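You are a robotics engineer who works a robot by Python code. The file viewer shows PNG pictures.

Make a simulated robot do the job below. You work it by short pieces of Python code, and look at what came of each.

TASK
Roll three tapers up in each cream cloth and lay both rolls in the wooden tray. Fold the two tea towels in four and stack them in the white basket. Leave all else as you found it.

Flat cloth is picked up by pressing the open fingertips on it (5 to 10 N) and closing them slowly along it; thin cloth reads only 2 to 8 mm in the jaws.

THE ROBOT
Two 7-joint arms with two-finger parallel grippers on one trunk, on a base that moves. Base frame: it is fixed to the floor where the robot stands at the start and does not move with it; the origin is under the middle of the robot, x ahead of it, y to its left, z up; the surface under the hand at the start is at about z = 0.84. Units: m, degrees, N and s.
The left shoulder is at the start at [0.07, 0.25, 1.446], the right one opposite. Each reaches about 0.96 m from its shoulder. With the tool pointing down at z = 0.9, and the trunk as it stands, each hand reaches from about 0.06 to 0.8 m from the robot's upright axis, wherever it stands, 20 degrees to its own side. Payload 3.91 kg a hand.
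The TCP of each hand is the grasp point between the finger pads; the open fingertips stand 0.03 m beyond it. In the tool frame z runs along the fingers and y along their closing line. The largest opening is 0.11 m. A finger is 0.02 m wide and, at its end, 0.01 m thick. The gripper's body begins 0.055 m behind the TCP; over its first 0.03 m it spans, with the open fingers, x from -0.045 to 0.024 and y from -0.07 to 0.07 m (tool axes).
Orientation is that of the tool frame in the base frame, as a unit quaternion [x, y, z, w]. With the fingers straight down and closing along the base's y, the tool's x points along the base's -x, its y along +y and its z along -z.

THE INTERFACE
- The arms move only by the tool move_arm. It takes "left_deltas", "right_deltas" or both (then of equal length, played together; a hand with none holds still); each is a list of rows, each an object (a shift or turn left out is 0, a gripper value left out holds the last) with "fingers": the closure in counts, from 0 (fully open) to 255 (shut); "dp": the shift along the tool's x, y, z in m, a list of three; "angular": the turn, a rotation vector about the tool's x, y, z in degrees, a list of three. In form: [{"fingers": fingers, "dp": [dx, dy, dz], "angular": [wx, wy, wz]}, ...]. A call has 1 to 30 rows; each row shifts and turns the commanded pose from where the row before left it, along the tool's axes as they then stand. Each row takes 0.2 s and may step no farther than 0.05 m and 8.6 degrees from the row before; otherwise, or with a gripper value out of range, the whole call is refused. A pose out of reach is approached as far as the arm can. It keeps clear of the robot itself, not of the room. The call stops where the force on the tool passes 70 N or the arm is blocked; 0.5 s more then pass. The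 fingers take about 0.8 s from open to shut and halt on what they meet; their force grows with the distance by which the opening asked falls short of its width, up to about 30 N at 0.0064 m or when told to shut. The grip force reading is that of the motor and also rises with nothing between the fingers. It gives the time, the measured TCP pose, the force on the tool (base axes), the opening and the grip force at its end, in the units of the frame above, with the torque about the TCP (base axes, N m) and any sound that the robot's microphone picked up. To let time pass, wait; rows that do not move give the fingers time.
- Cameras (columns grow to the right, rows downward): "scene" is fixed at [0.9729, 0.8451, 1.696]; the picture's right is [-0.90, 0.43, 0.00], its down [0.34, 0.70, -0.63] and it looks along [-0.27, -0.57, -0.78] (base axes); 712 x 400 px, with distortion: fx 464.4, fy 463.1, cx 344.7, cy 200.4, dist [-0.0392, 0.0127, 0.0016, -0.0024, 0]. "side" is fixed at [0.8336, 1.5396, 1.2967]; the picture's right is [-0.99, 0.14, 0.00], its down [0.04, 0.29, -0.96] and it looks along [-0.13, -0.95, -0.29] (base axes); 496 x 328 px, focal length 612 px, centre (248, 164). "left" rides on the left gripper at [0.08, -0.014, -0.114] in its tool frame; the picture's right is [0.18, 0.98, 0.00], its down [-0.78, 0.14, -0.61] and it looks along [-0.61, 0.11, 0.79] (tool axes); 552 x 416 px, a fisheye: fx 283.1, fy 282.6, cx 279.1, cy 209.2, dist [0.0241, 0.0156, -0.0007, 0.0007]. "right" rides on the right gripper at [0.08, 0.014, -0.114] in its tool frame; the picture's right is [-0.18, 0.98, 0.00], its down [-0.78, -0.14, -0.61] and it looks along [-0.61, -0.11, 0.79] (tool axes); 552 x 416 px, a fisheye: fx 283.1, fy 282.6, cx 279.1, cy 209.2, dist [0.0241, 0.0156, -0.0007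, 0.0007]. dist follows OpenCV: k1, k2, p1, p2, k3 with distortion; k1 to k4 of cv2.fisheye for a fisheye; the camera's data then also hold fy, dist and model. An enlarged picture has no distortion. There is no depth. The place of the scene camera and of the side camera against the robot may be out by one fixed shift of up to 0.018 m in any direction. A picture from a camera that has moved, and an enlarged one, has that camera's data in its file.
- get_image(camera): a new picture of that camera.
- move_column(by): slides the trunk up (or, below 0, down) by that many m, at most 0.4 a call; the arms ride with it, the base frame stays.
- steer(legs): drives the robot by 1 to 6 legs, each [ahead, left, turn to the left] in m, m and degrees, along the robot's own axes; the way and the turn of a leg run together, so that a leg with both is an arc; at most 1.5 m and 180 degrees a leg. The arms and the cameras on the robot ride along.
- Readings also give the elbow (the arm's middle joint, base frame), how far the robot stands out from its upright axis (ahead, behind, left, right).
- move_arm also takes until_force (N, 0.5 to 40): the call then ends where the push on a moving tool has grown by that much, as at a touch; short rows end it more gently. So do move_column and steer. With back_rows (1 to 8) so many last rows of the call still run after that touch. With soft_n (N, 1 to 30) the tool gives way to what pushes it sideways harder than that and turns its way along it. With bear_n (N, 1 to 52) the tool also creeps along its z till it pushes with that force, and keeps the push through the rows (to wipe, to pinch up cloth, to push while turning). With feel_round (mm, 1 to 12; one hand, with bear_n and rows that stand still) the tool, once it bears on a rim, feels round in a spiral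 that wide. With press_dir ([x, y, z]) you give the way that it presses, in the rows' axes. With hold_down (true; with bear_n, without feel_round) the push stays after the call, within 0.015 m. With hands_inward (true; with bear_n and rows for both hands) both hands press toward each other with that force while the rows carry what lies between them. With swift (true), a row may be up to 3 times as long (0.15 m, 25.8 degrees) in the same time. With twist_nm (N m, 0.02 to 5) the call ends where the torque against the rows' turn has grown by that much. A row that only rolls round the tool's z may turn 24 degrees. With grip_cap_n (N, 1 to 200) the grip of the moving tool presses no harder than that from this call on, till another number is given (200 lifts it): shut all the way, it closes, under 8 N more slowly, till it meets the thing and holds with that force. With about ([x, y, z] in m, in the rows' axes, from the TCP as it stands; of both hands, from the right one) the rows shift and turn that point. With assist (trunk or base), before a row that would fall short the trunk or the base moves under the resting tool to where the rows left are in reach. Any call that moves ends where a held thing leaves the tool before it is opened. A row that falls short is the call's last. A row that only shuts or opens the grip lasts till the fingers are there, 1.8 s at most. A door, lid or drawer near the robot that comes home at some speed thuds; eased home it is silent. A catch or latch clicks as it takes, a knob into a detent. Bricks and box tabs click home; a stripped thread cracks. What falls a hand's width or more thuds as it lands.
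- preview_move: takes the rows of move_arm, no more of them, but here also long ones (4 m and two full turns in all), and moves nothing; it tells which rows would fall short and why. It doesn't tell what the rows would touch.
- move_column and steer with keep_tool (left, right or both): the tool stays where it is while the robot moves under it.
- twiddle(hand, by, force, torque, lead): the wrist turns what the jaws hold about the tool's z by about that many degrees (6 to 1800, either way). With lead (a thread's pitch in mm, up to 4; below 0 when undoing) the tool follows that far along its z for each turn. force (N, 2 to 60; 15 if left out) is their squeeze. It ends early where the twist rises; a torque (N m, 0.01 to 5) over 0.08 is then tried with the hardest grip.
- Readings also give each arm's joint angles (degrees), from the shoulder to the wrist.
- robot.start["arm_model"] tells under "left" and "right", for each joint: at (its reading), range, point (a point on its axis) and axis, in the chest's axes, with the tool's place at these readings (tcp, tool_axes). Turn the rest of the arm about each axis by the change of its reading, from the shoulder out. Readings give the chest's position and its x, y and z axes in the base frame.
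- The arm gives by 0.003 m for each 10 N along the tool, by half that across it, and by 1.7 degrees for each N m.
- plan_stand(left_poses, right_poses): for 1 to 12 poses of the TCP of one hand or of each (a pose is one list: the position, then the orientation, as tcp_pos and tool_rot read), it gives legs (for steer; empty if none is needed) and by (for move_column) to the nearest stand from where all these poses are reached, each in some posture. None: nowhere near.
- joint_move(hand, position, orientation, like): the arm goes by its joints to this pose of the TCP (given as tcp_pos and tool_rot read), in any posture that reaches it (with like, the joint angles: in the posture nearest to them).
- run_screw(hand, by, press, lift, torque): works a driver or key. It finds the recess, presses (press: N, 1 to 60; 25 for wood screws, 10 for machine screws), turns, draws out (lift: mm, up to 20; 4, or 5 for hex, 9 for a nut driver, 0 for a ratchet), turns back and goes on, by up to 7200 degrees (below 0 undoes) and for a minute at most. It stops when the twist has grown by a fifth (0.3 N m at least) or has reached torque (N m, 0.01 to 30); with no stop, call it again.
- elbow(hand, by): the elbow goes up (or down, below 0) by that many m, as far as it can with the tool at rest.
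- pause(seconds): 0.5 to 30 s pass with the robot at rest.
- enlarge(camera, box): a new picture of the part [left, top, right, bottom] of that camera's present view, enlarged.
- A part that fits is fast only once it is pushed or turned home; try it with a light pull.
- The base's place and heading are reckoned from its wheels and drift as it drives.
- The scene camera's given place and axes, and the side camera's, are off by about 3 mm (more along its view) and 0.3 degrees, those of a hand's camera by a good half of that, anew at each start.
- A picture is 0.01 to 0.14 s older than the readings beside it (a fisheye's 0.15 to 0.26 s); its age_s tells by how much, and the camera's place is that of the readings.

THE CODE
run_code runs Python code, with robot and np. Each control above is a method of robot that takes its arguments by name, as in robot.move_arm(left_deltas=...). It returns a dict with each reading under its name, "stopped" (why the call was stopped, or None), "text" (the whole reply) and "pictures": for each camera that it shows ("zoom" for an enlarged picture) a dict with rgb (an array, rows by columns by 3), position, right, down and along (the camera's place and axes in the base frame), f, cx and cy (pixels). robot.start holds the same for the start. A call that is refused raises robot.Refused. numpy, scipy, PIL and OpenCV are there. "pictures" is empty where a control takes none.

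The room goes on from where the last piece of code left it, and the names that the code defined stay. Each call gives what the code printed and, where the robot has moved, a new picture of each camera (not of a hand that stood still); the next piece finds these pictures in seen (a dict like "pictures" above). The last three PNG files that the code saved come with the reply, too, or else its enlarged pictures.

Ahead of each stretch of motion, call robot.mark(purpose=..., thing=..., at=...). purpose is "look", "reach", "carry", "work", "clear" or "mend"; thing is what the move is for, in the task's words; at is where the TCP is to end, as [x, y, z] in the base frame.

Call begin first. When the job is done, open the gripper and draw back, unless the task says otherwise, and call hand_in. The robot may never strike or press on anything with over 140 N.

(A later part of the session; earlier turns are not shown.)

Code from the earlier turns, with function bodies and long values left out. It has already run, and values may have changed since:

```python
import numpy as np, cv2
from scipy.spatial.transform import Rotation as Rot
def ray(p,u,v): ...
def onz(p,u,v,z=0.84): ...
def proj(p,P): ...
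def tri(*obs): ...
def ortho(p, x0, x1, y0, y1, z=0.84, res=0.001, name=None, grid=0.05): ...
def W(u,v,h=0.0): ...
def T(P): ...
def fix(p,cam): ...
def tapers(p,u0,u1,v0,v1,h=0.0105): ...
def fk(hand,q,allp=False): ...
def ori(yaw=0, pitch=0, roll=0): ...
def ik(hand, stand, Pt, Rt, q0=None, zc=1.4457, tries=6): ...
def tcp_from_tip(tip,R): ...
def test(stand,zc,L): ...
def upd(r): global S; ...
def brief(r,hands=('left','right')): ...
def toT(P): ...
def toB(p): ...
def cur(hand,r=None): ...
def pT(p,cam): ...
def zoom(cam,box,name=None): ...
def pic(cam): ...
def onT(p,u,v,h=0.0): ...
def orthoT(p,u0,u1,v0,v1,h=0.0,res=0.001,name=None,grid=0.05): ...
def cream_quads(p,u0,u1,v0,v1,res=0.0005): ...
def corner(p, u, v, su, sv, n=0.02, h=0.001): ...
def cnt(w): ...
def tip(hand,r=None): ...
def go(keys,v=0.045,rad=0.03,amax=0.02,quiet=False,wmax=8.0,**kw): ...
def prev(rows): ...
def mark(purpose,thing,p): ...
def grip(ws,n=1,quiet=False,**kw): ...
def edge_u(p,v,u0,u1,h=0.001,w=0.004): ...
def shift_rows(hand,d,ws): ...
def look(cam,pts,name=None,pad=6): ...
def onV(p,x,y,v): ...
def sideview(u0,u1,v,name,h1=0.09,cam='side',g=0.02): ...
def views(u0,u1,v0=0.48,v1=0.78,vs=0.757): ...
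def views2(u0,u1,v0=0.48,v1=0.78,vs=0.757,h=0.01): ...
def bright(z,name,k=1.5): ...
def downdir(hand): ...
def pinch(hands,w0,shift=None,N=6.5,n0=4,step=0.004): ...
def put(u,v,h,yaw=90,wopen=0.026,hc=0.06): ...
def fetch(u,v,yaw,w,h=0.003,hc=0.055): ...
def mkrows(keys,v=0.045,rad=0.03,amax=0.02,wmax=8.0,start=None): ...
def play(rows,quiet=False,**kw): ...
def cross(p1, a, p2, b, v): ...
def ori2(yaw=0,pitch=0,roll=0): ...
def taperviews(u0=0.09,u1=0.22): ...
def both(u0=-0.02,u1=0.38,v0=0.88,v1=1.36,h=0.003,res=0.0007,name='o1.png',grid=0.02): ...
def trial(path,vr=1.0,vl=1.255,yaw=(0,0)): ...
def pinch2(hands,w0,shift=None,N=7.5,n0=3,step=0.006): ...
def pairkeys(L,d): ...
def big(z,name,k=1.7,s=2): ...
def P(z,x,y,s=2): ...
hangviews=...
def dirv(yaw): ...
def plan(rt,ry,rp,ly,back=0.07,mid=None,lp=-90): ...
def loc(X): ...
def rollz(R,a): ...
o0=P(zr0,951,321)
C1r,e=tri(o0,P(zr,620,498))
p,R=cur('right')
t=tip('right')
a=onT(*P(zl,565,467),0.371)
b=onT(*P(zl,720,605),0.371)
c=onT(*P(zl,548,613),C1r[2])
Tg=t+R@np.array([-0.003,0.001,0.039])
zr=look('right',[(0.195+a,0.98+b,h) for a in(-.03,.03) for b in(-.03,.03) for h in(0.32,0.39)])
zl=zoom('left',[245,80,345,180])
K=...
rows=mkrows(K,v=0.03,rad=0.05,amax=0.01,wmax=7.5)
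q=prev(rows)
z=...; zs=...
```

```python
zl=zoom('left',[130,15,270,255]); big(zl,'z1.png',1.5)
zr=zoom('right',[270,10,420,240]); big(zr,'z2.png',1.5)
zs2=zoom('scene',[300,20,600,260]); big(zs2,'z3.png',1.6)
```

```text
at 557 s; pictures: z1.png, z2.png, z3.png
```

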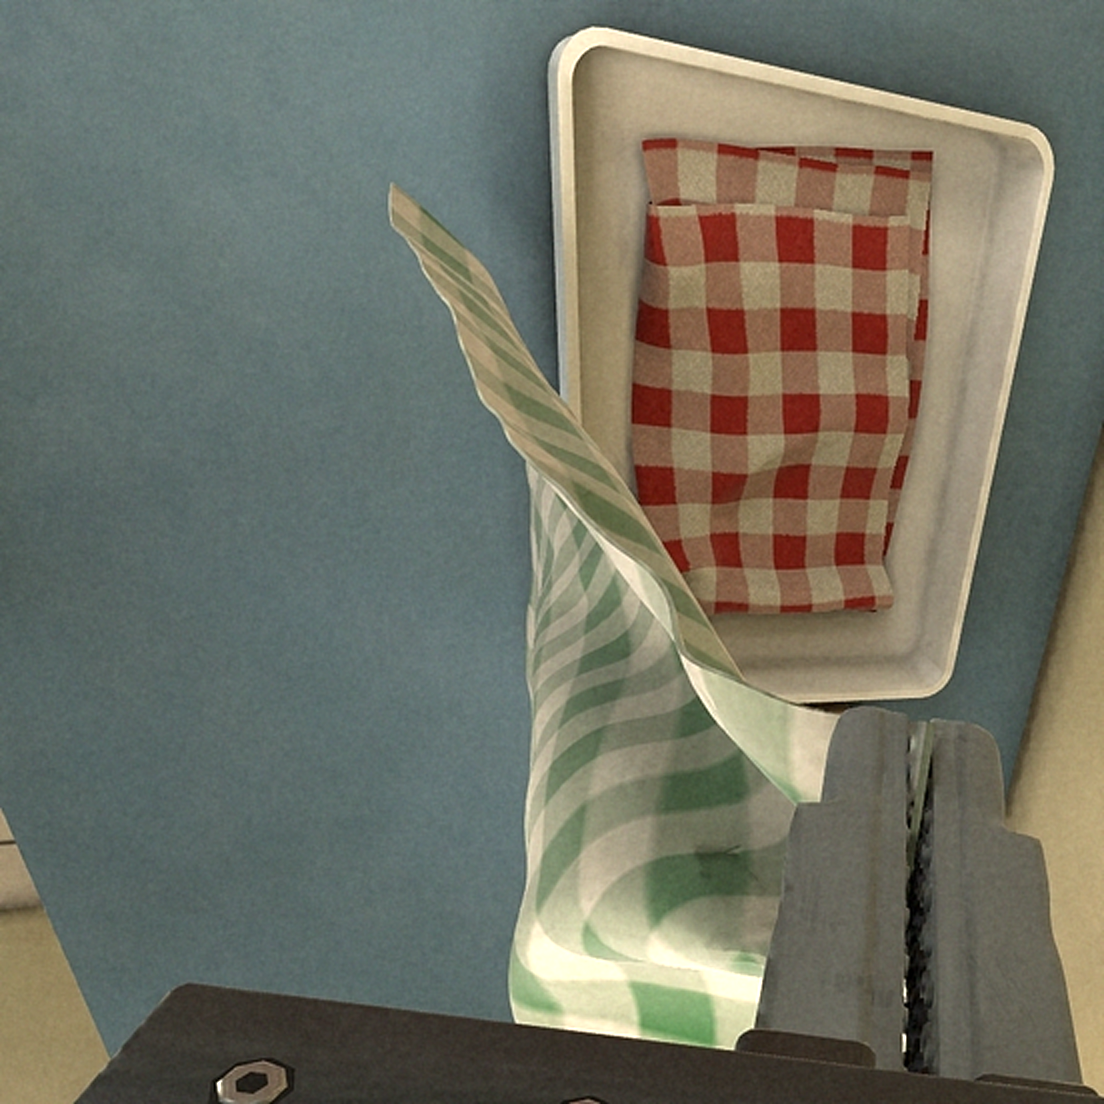

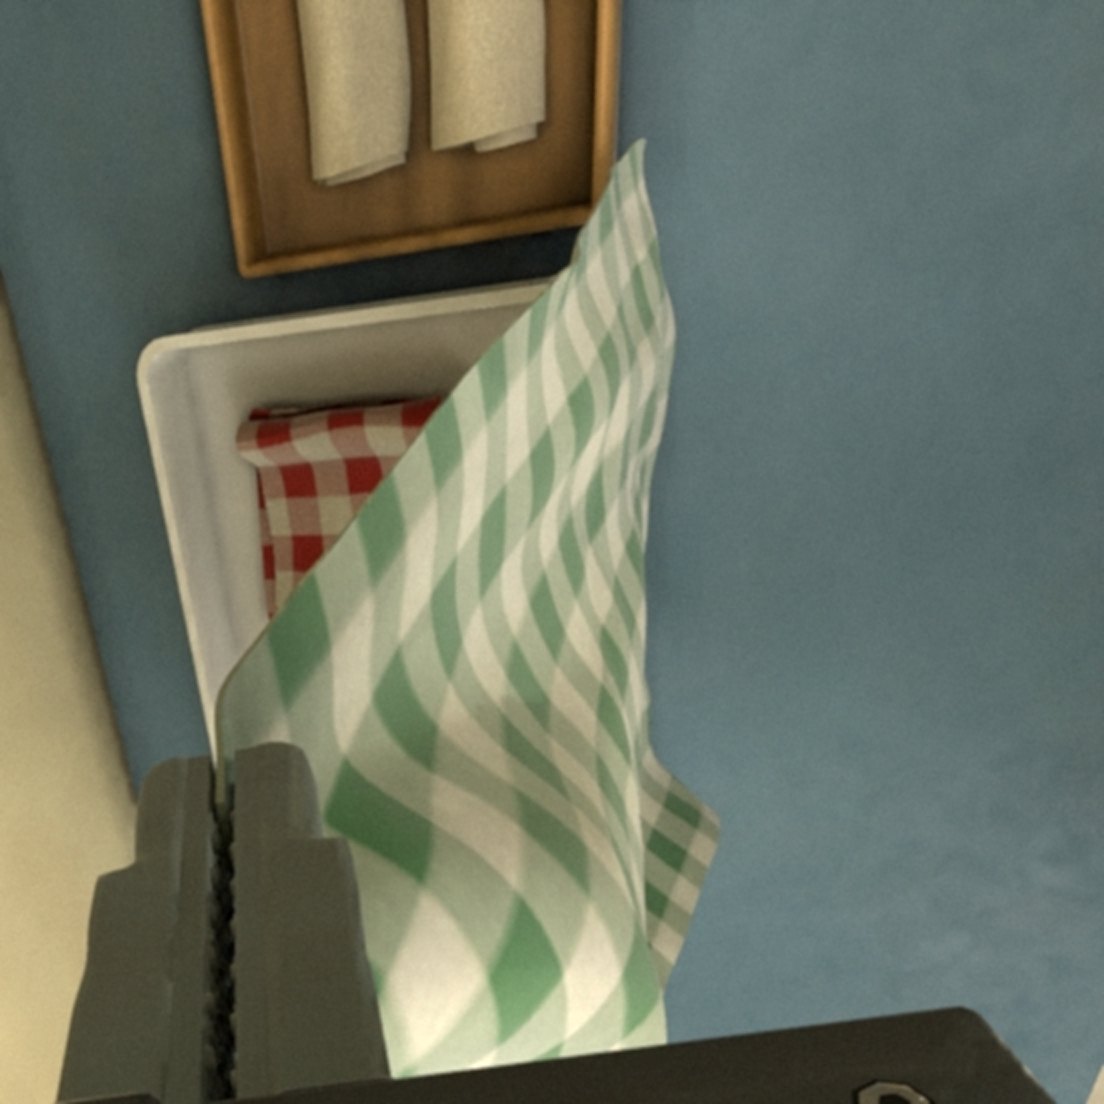

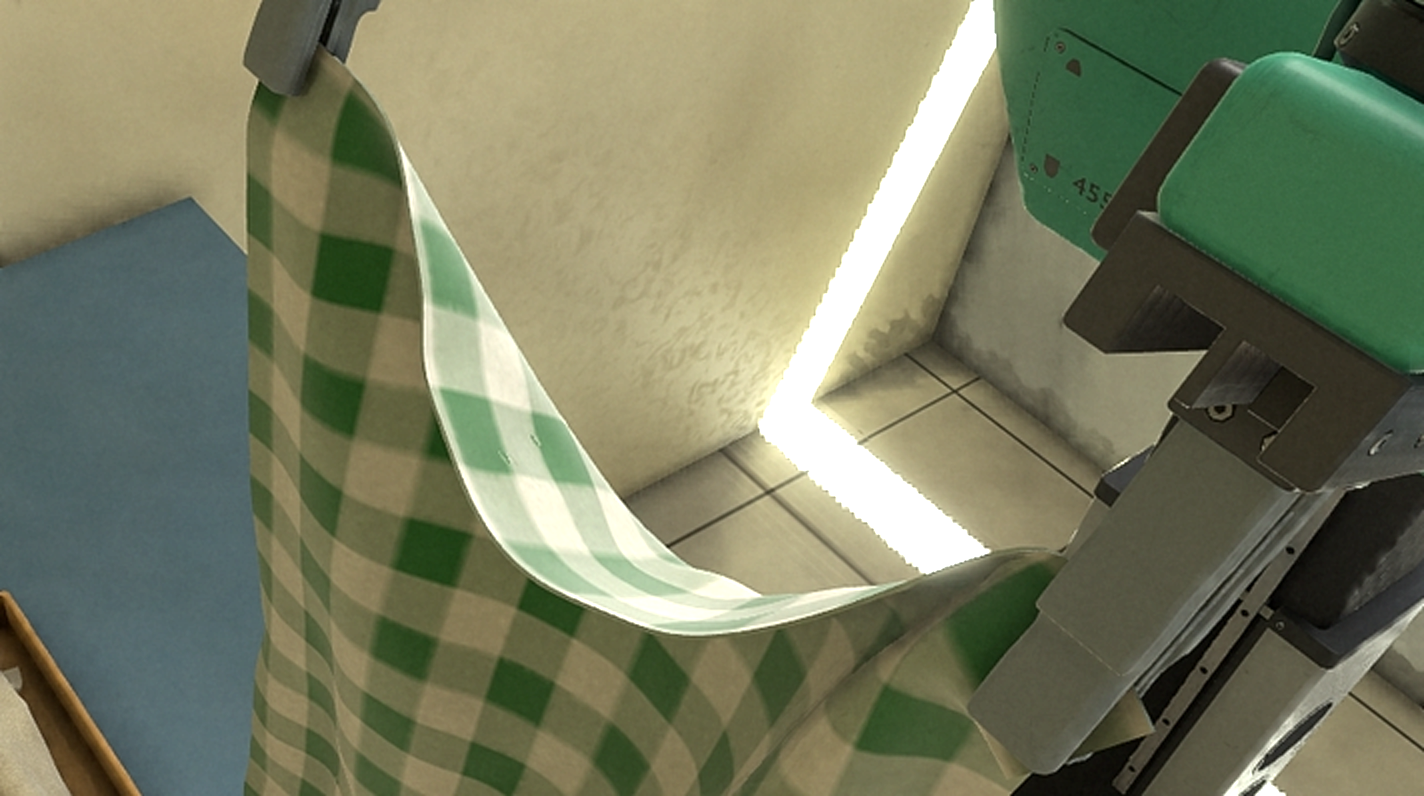

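```python
A,e=tri(P(zl,392,184),P(z,474,526)); print('lower left',A.round(4),e)
B,e=tri(P(zr,643,139),P(z,332,398)); print('lower right',B.round(4),e, np.linalg.norm(A-B))
B2,e=tri(P(zr,643,139),P(zs,622,568)); print(B2.round(4),e)
for hh in [(409,4),(409,43),(411,86),(412,124),(414,162),(415,198),(418,236),(420,273),(423,310),(424,344),(428,381),(429,415),(433,448),(434,481),(432,515),(432,522)]: print(onV(*P(z,*hh),A[1]-0.01).round(4))
```

```text
lower left [0.2786 1.027  0.0818] [0.004405451667885349, 0.004405451667885269]
lower right [0.3377 0.6786 0.062 ] [0.003245323380186019, 0.003245323380185918] 0.35388675408179904
[0.3399 0.6795 0.0574] [0.0020270003685553123, 0.002027000368555393]
[0.3203 1.017  0.4388]
[0.3208 1.017  0.4152]
[0.32   1.017  0.3886]
[0.3199 1.017  0.3647]
[0.3191 1.017  0.3403]
[0.3189 1.017  0.3168]
[0.3174 1.017  0.2915]
[0.3165 1.017  0.2664]
[0.3149 1.017  0.2408]
[0.3146 1.017  0.217 ]
[0.3123 1.017  0.1903]
[0.312  1.017  0.1656]
[0.3096 1.017  0.1409]
[0.3092 1.017  0.116 ]
[0.3111 1.017  0.0903]
[0.3112 1.017  0.0848]
at 557 s; pictures: none, as the robot has not moved
```

```python
def foldkeys(path,vr=0.70,vl=1.052,rl=18,rr=0):
    return {'right':[((u,vr,h),ori(90,p,rr),None) for u,h,p in path],'left':[((u,vl,h),ori(-90,p,rl),None) for u,h,p in path]}
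def ori3(yaw,pitch,roll): # roll within the pad plane, then pitch about v
    return Rot.from_euler('y',pitch,degrees=True).as_matrix()@Rot.from_euler('x',roll,degrees=True).as_matrix()@ori(yaw)
def foldkeys(path,vr=0.70,vl=1.052,rl=18,rr=0):
    return {'right':[((u,vr,h),ori3(90,p,rr),None) for u,h,p in path],'left':[((u,vl,h),ori3(-90,p,rl),None) for u,h,p in path]}
path=[(0.335,0.56,-25),(0.315,0.50,-18),(0.19,0.385,8),(0.02,0.225,43),(0.14,0.212,30),(0.235,0.128,25),(0.29,0.03,35),(0.30,0.012,40)]
q=prev(mkrows(foldkeys(path),v=0.045,rad=0.02))
q=prev(mkrows(foldkeys(path,rl=0),v=0.045,rad=0.02))
```

```text
24 rows: every row is in reach
23 rows: every row is in reach
at 557 s; pictures: scene, side
```

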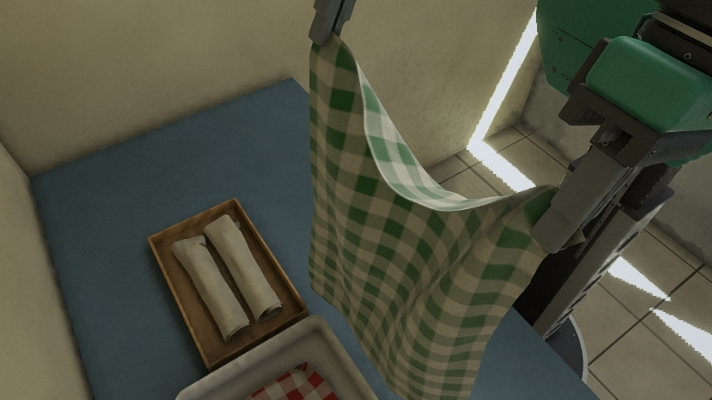

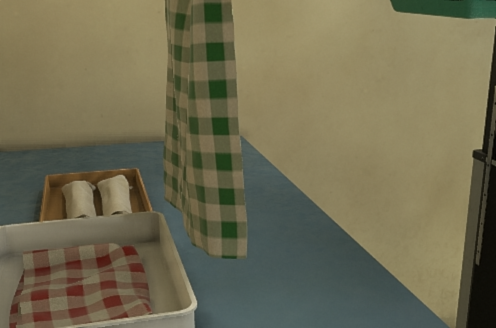

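```python
K=foldkeys([(0.32,0.575,-22)],vr=0.70,vl=1.052,rl=18)
mark('work','green tea towel',K['right'][-1][0]); go(K,v=0.015,amax=0.008); robot.pause(seconds=1.0)
z,zs=hangviews(0.31,0.87,0.19,0.0,0.62)
both(0.16,0.44,0.62,1.14,h=0.04,res=0.0007)
```

```text
t 558.1 stopped: None
  right tip [0.3213 0.7005 0.5746] z [ 0.38  0.01 -0.92] y [-0.92 -0.   -0.38] F [0.4, -0.2, -0.1] w 0.002 g 29.8 q [114.3, 45.0, -88.1, 121.2, 92.6, -91.8, -13.7] el [0.14 0.34 0.73]
  left tip [0.3209 1.0522 0.5756] z [ 0.35  0.31 -0.88] y [0.93 0.   0.37] F [0.1, -0.9, -0.4] w 0.002 g 29.9 q [120.5, 37.9, -96.9, 118.9, 91.9, -103.0, -9.8] el [0.15 1.34 0.77]
at 559 s; pictures: scene, right, left, side, z2.png, z3.png, o1.png
```

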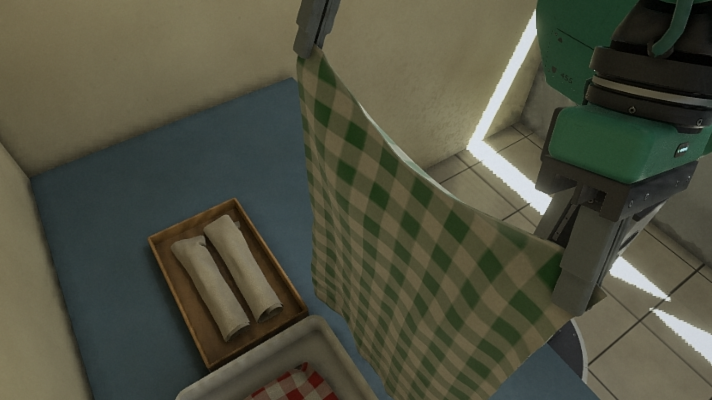

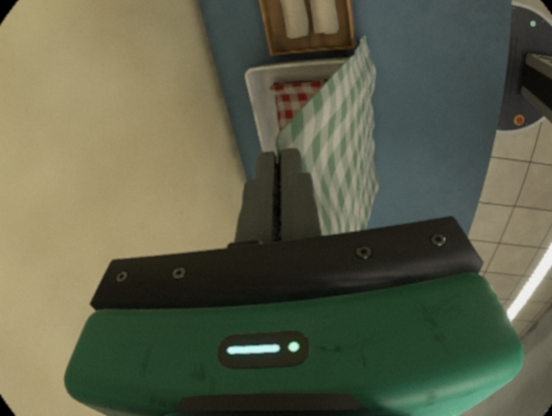

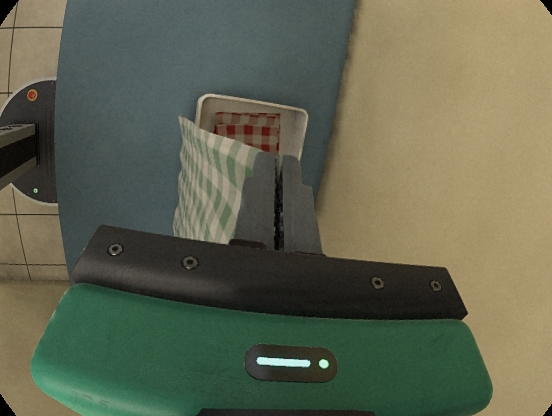

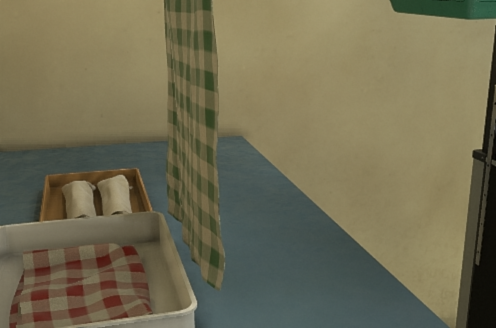

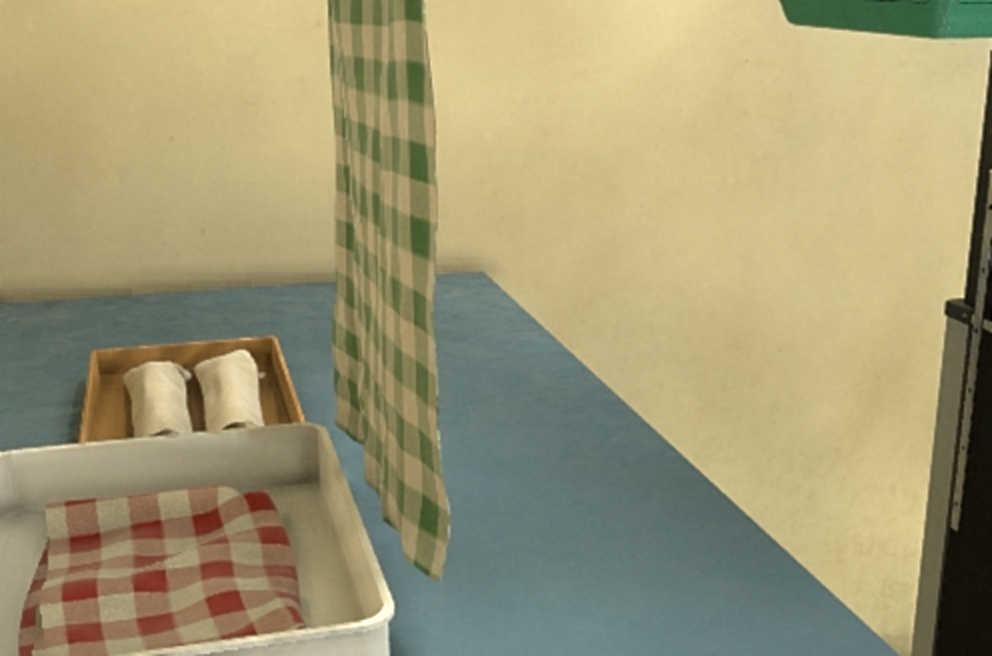

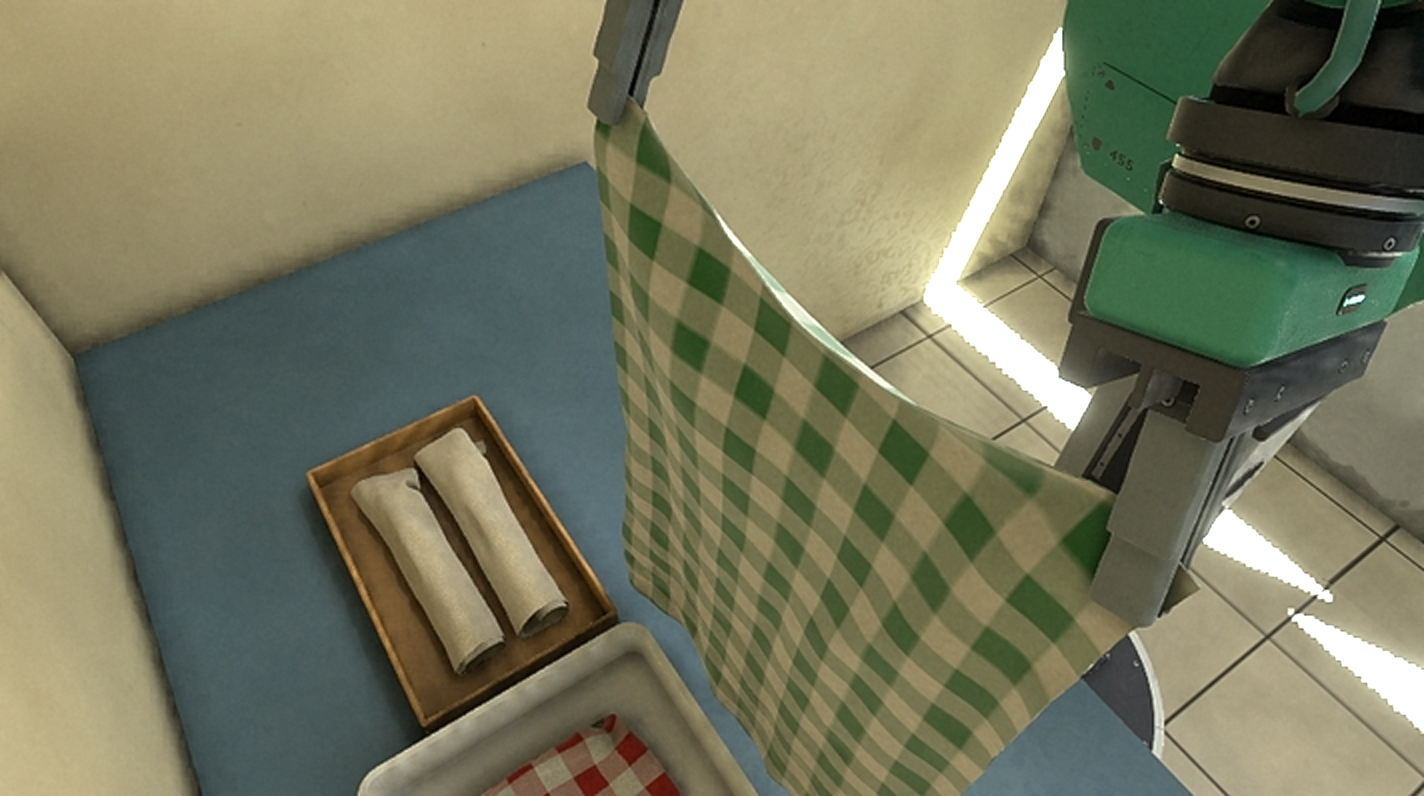

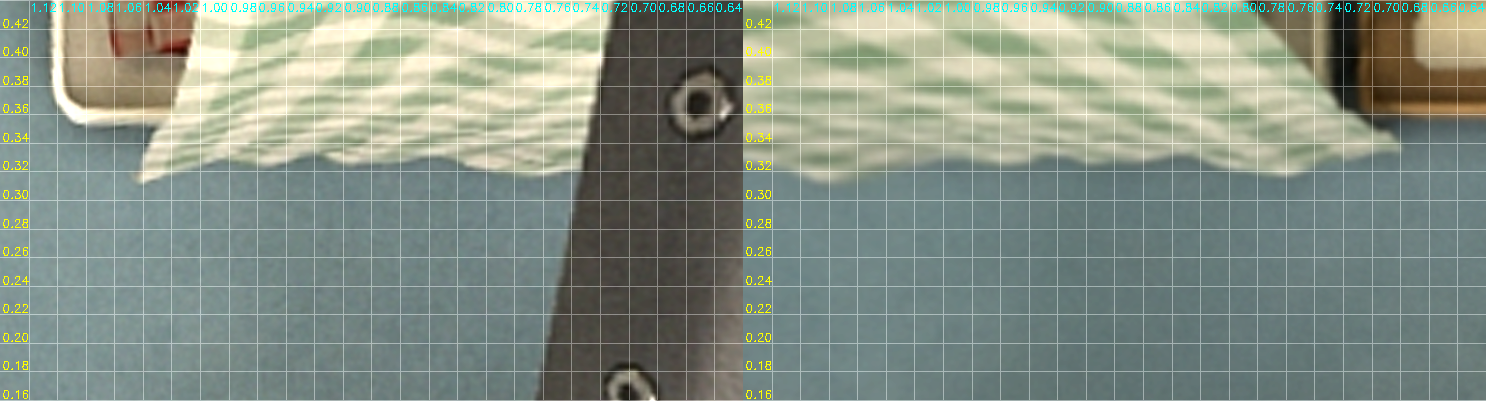

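```python
VR,VL=0.697,1.054
path=[(0.333,0.548,-22),(0.305,0.505,-16),(0.175,0.39,9),(0.010,0.240,43)]
K=foldkeys(path,VR,VL); rows=mkrows(K,v=[0.015,0.02,0.03,0.03],rad=0.02,amax=0.01); q=prev(rows)
if 'every row' in q['text']:
    mark('work','green tea towel, first fold',K['right'][-1][0]); play(rows)
    both(-0.02,0.40,0.64,1.12,h=0.002,res=0.0007)
    z,zs=hangviews(0.17,0.87,0.19,0.0,0.28)
```

```text
20 rows: every row is in reach
t 564.4 stopped: None
  right tip [0.011  0.6964 0.2399] z [-0.68 -0.01 -0.73] y [-0.73 -0.    0.68] F [0.0, 0.7, -0.3] w 0.0018 g 30.0 q [73.7, 45.1, -110.6, 130.1, 103.5, -77.6, -10.0] el [0.15 0.34 0.51]
  left tip [0.0103 1.0552 0.2403] z [-0.65  0.31 -0.69] y [ 0.73  0.   -0.68] F [0.4, -1.1, -0.3] w 0.002 g 30.0 q [78.0, 35.4, -116.8, 128.2, 104.0, -87.3, -5.6] el [0.19 1.33 0.53]
at 565 s; pictures: scene, right, left, side, o1.png, z2.png, z3.png
```

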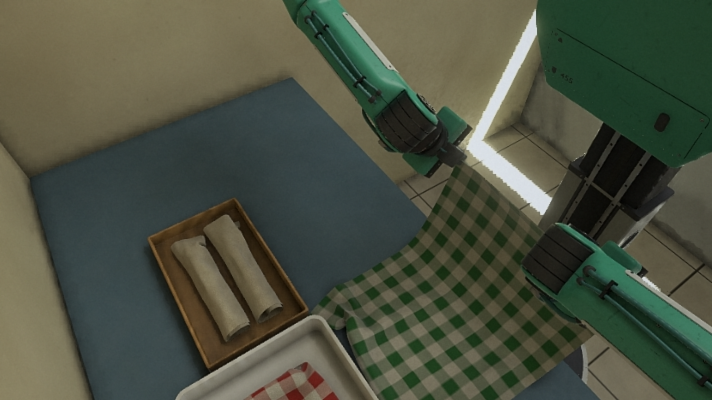

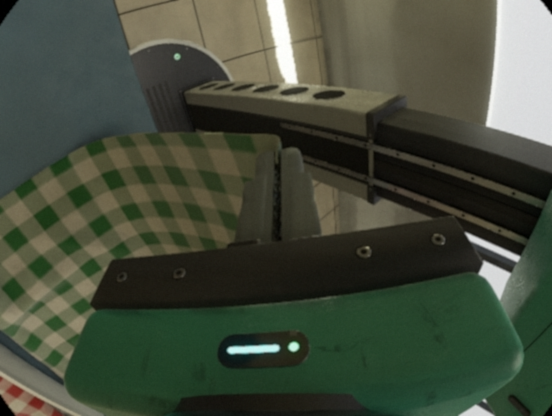

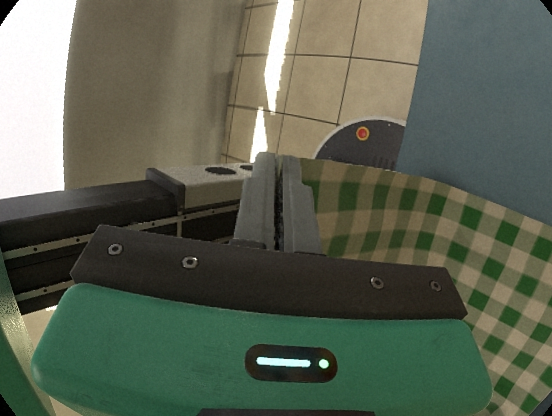

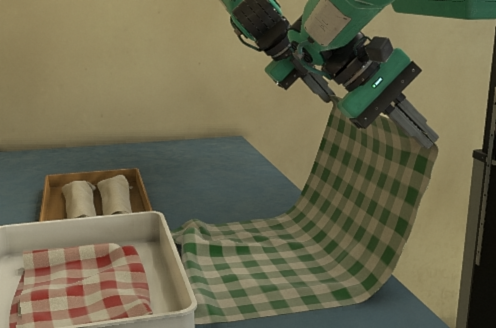

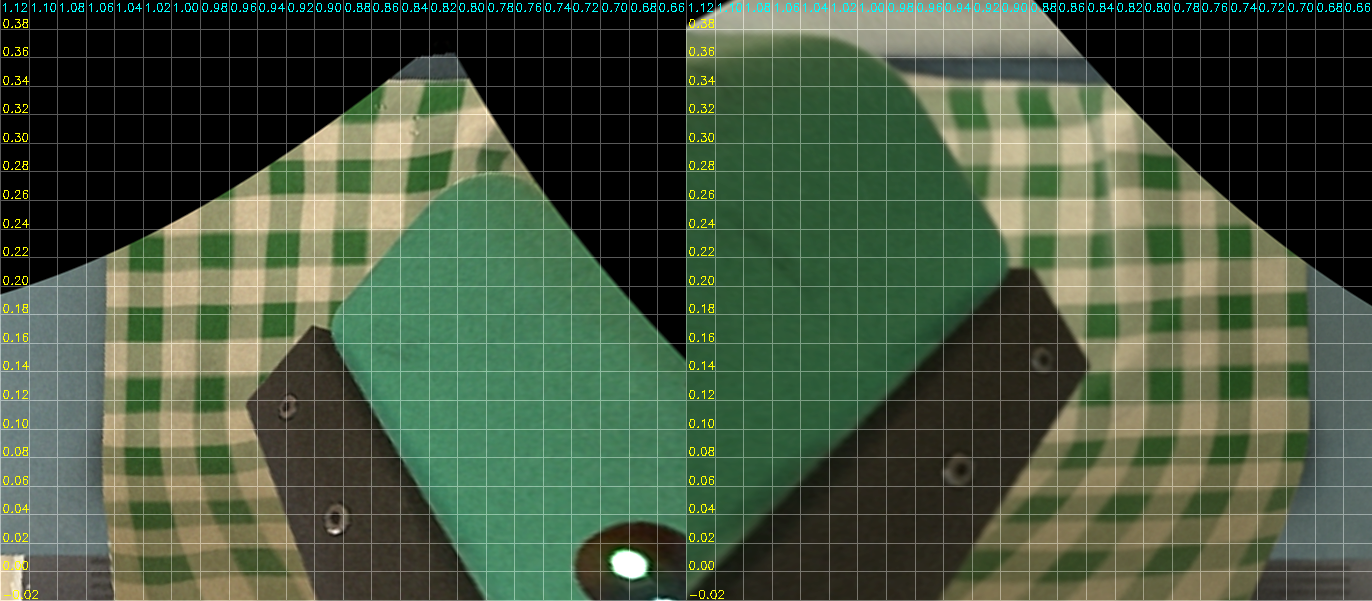

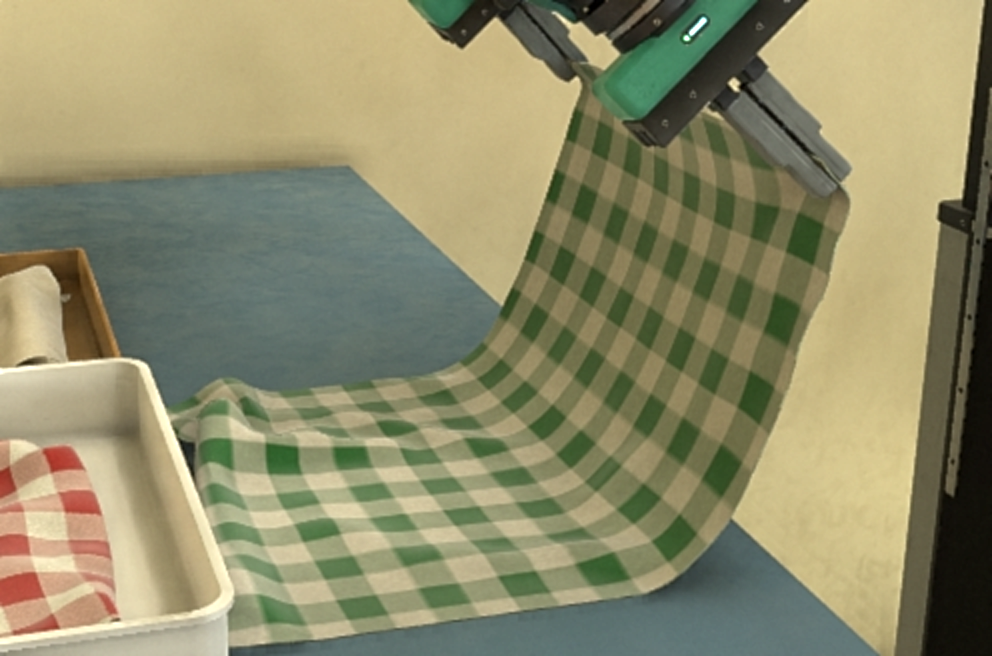

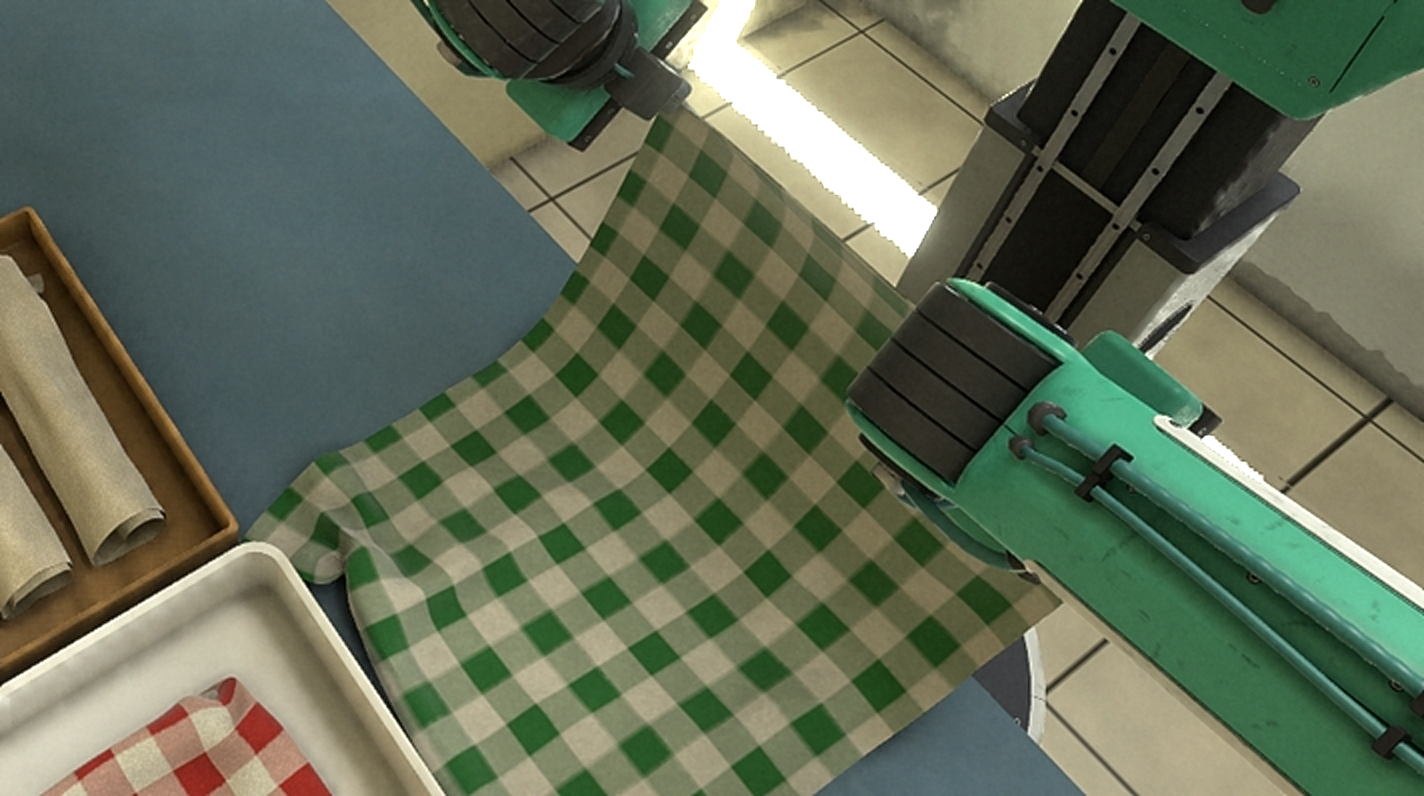

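```python
path=[(0.19,0.385,9),(0.295,0.49,-14),(0.312,0.540,-20)]
K=foldkeys(path,VR,VL); rows=mkrows(K,v=[0.04,0.03,0.015],rad=0.03,amax=0.008); q=prev(rows)
if 'every row' in q['text']:
    mark('mend','green tea towel',K['right'][-1][0]); play(rows)
    both(0.16,0.44,0.62,1.14,h=0.003,res=0.0007)
    z,zs=hangviews(0.31,0.87,0.19,0.0,0.25)
```

```text
18 rows: every row is in reach
t 569.1 stopped: None
  right tip [0.3109 0.6969 0.5409] z [ 0.35  0.   -0.94] y [-0.94 -0.   -0.35] F [0.3, -0.2, -0.2] w 0.0018 g 30.3 q [111.9, 46.2, -89.8, 123.8, 91.5, -90.3, -12.5] el [0.14 0.34 0.71]
  left tip [0.3119 1.0533 0.5404] z [ 0.32  0.31 -0.89] y [ 0.94 -0.    0.34] F [0.4, -0.7, -0.7] w 0.002 g 30.1 q [117.5, 38.4, -98.1, 121.3, 90.7, -101.9, -8.0] el [0.16 1.35 0.75]
at 571 s; pictures: scene, right, left, side, o1.png, z2.png, z3.png
```

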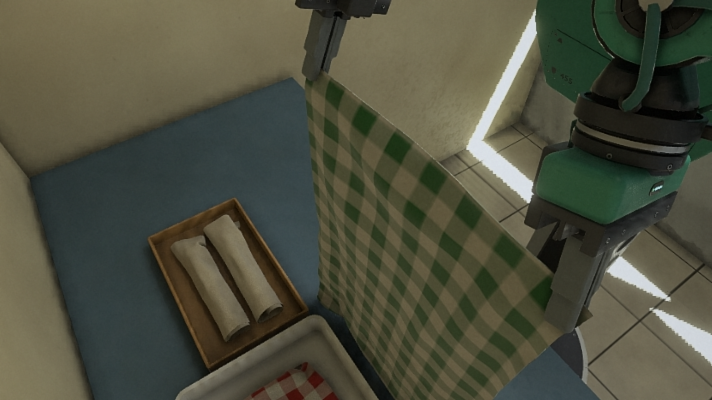

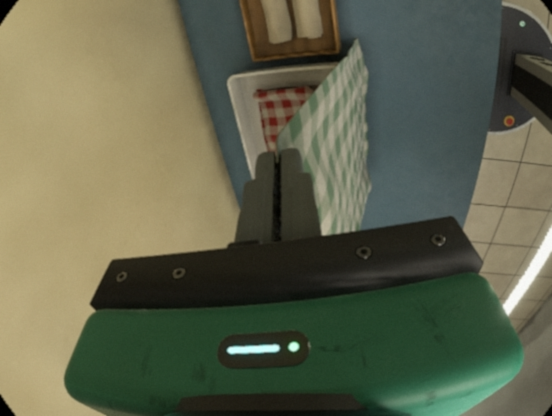

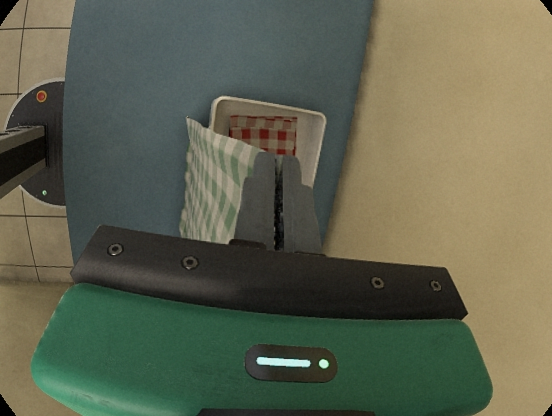

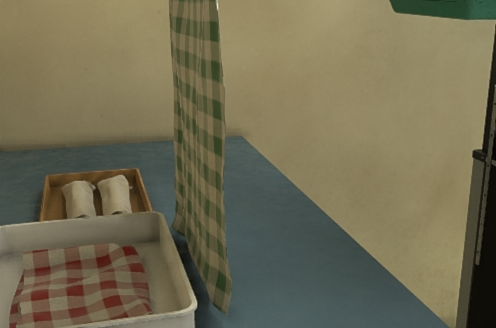

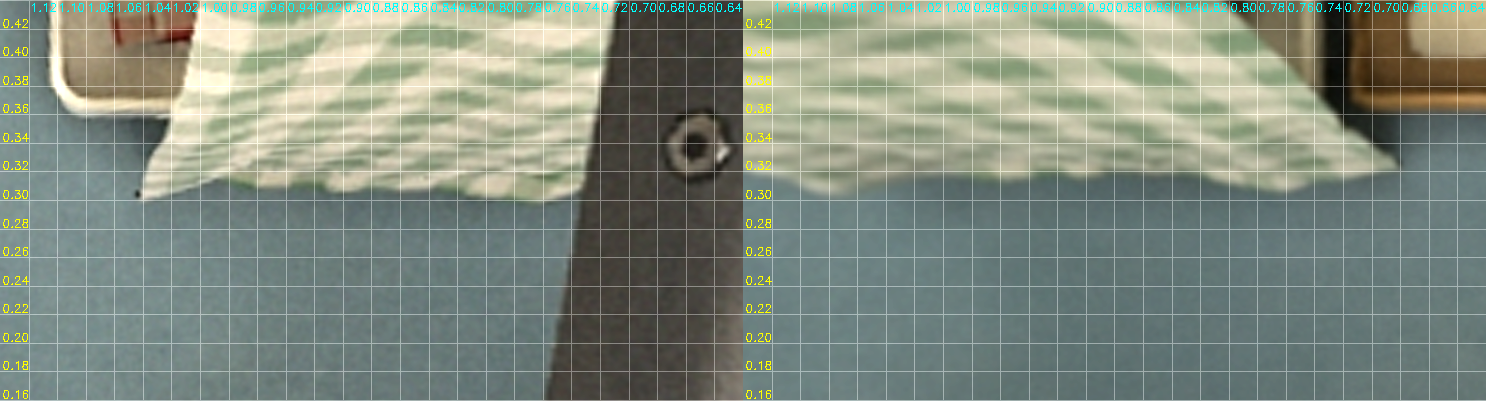

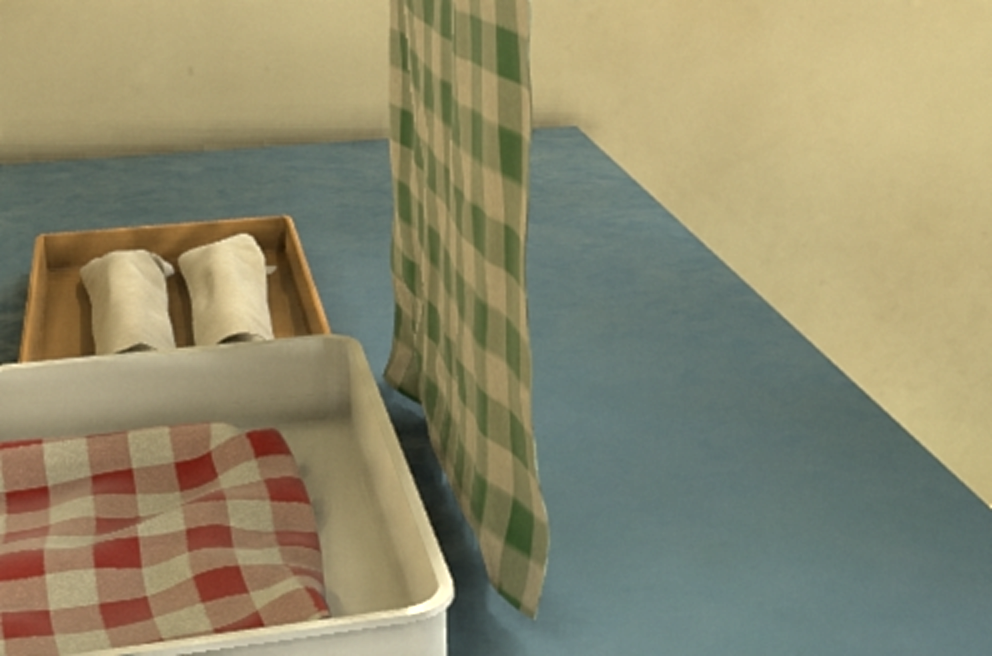

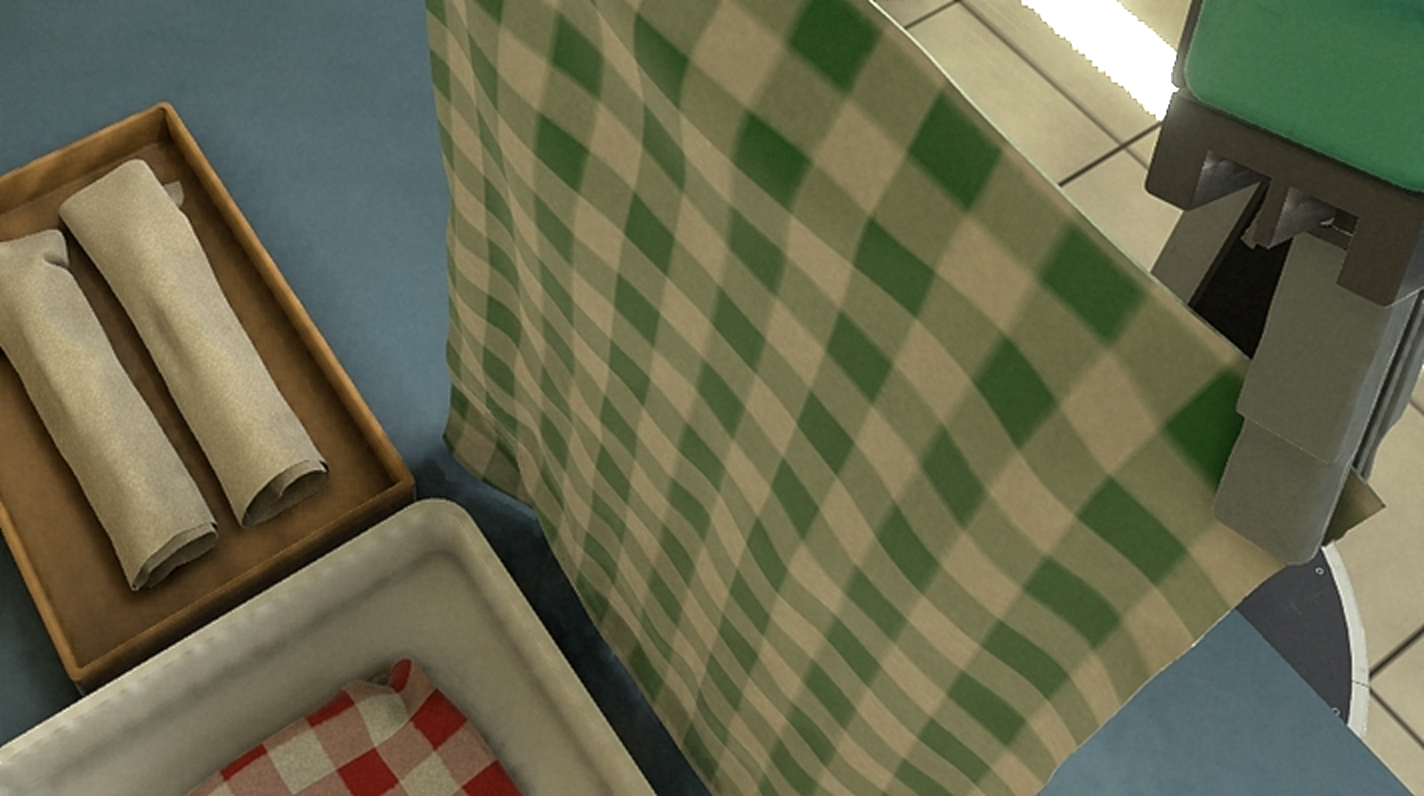

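```python
mark('mend','green tea towel',(0.338,VR,0.556))
go(foldkeys([(0.320,0.556,-20),(0.339,0.556,-20)],VR,VL),v=0.008,rad=0.01,amax=0.004,quiet=True); robot.pause(seconds=0.8)
path=[(0.322,0.546,-19),(0.283,0.529,-12),(0.243,0.496,-4),(0.19,0.44,5)]
K=foldkeys(path,VR,VL); rows=mkrows(K,v=[0.014,0.016,0.02,0.025],rad=0.02,amax=0.008); q=prev(rows)
if 'every row' in q['text']:
    mark('work','green tea towel, first fold',K['right'][-1][0]); play(rows)
    both(0.10,0.40,0.62,1.14,h=0.002,res=0.0007)
    z,zs=hangviews(0.27,0.87,0.19,0.0,0.2)
```

```text
12 rows: every row is in reach
t 577.2 stopped: None
  right tip [0.1904 0.6973 0.4398] z [-0.09  0.   -1.  ] y [-1.   -0.    0.09] F [0.3, 0.0, -0.1] w 0.0018 g 30.0 q [103.0, 47.8, -93.6, 131.9, 105.2, -89.1, -6.6] el [0.14 0.33 0.66]
  left tip [0.1896 1.0544 0.4407] z [-0.09  0.31 -0.95] y [ 1.   -0.   -0.09] F [0.3, -0.9, -0.6] w 0.002 g 30.5 q [112.0, 38.7, -104.9, 129.9, 106.9, -96.9, -3.4] el [0.17 1.35 0.72]
at 578 s; pictures: scene, right, left, side, o1.png, z2.png, z3.png
```

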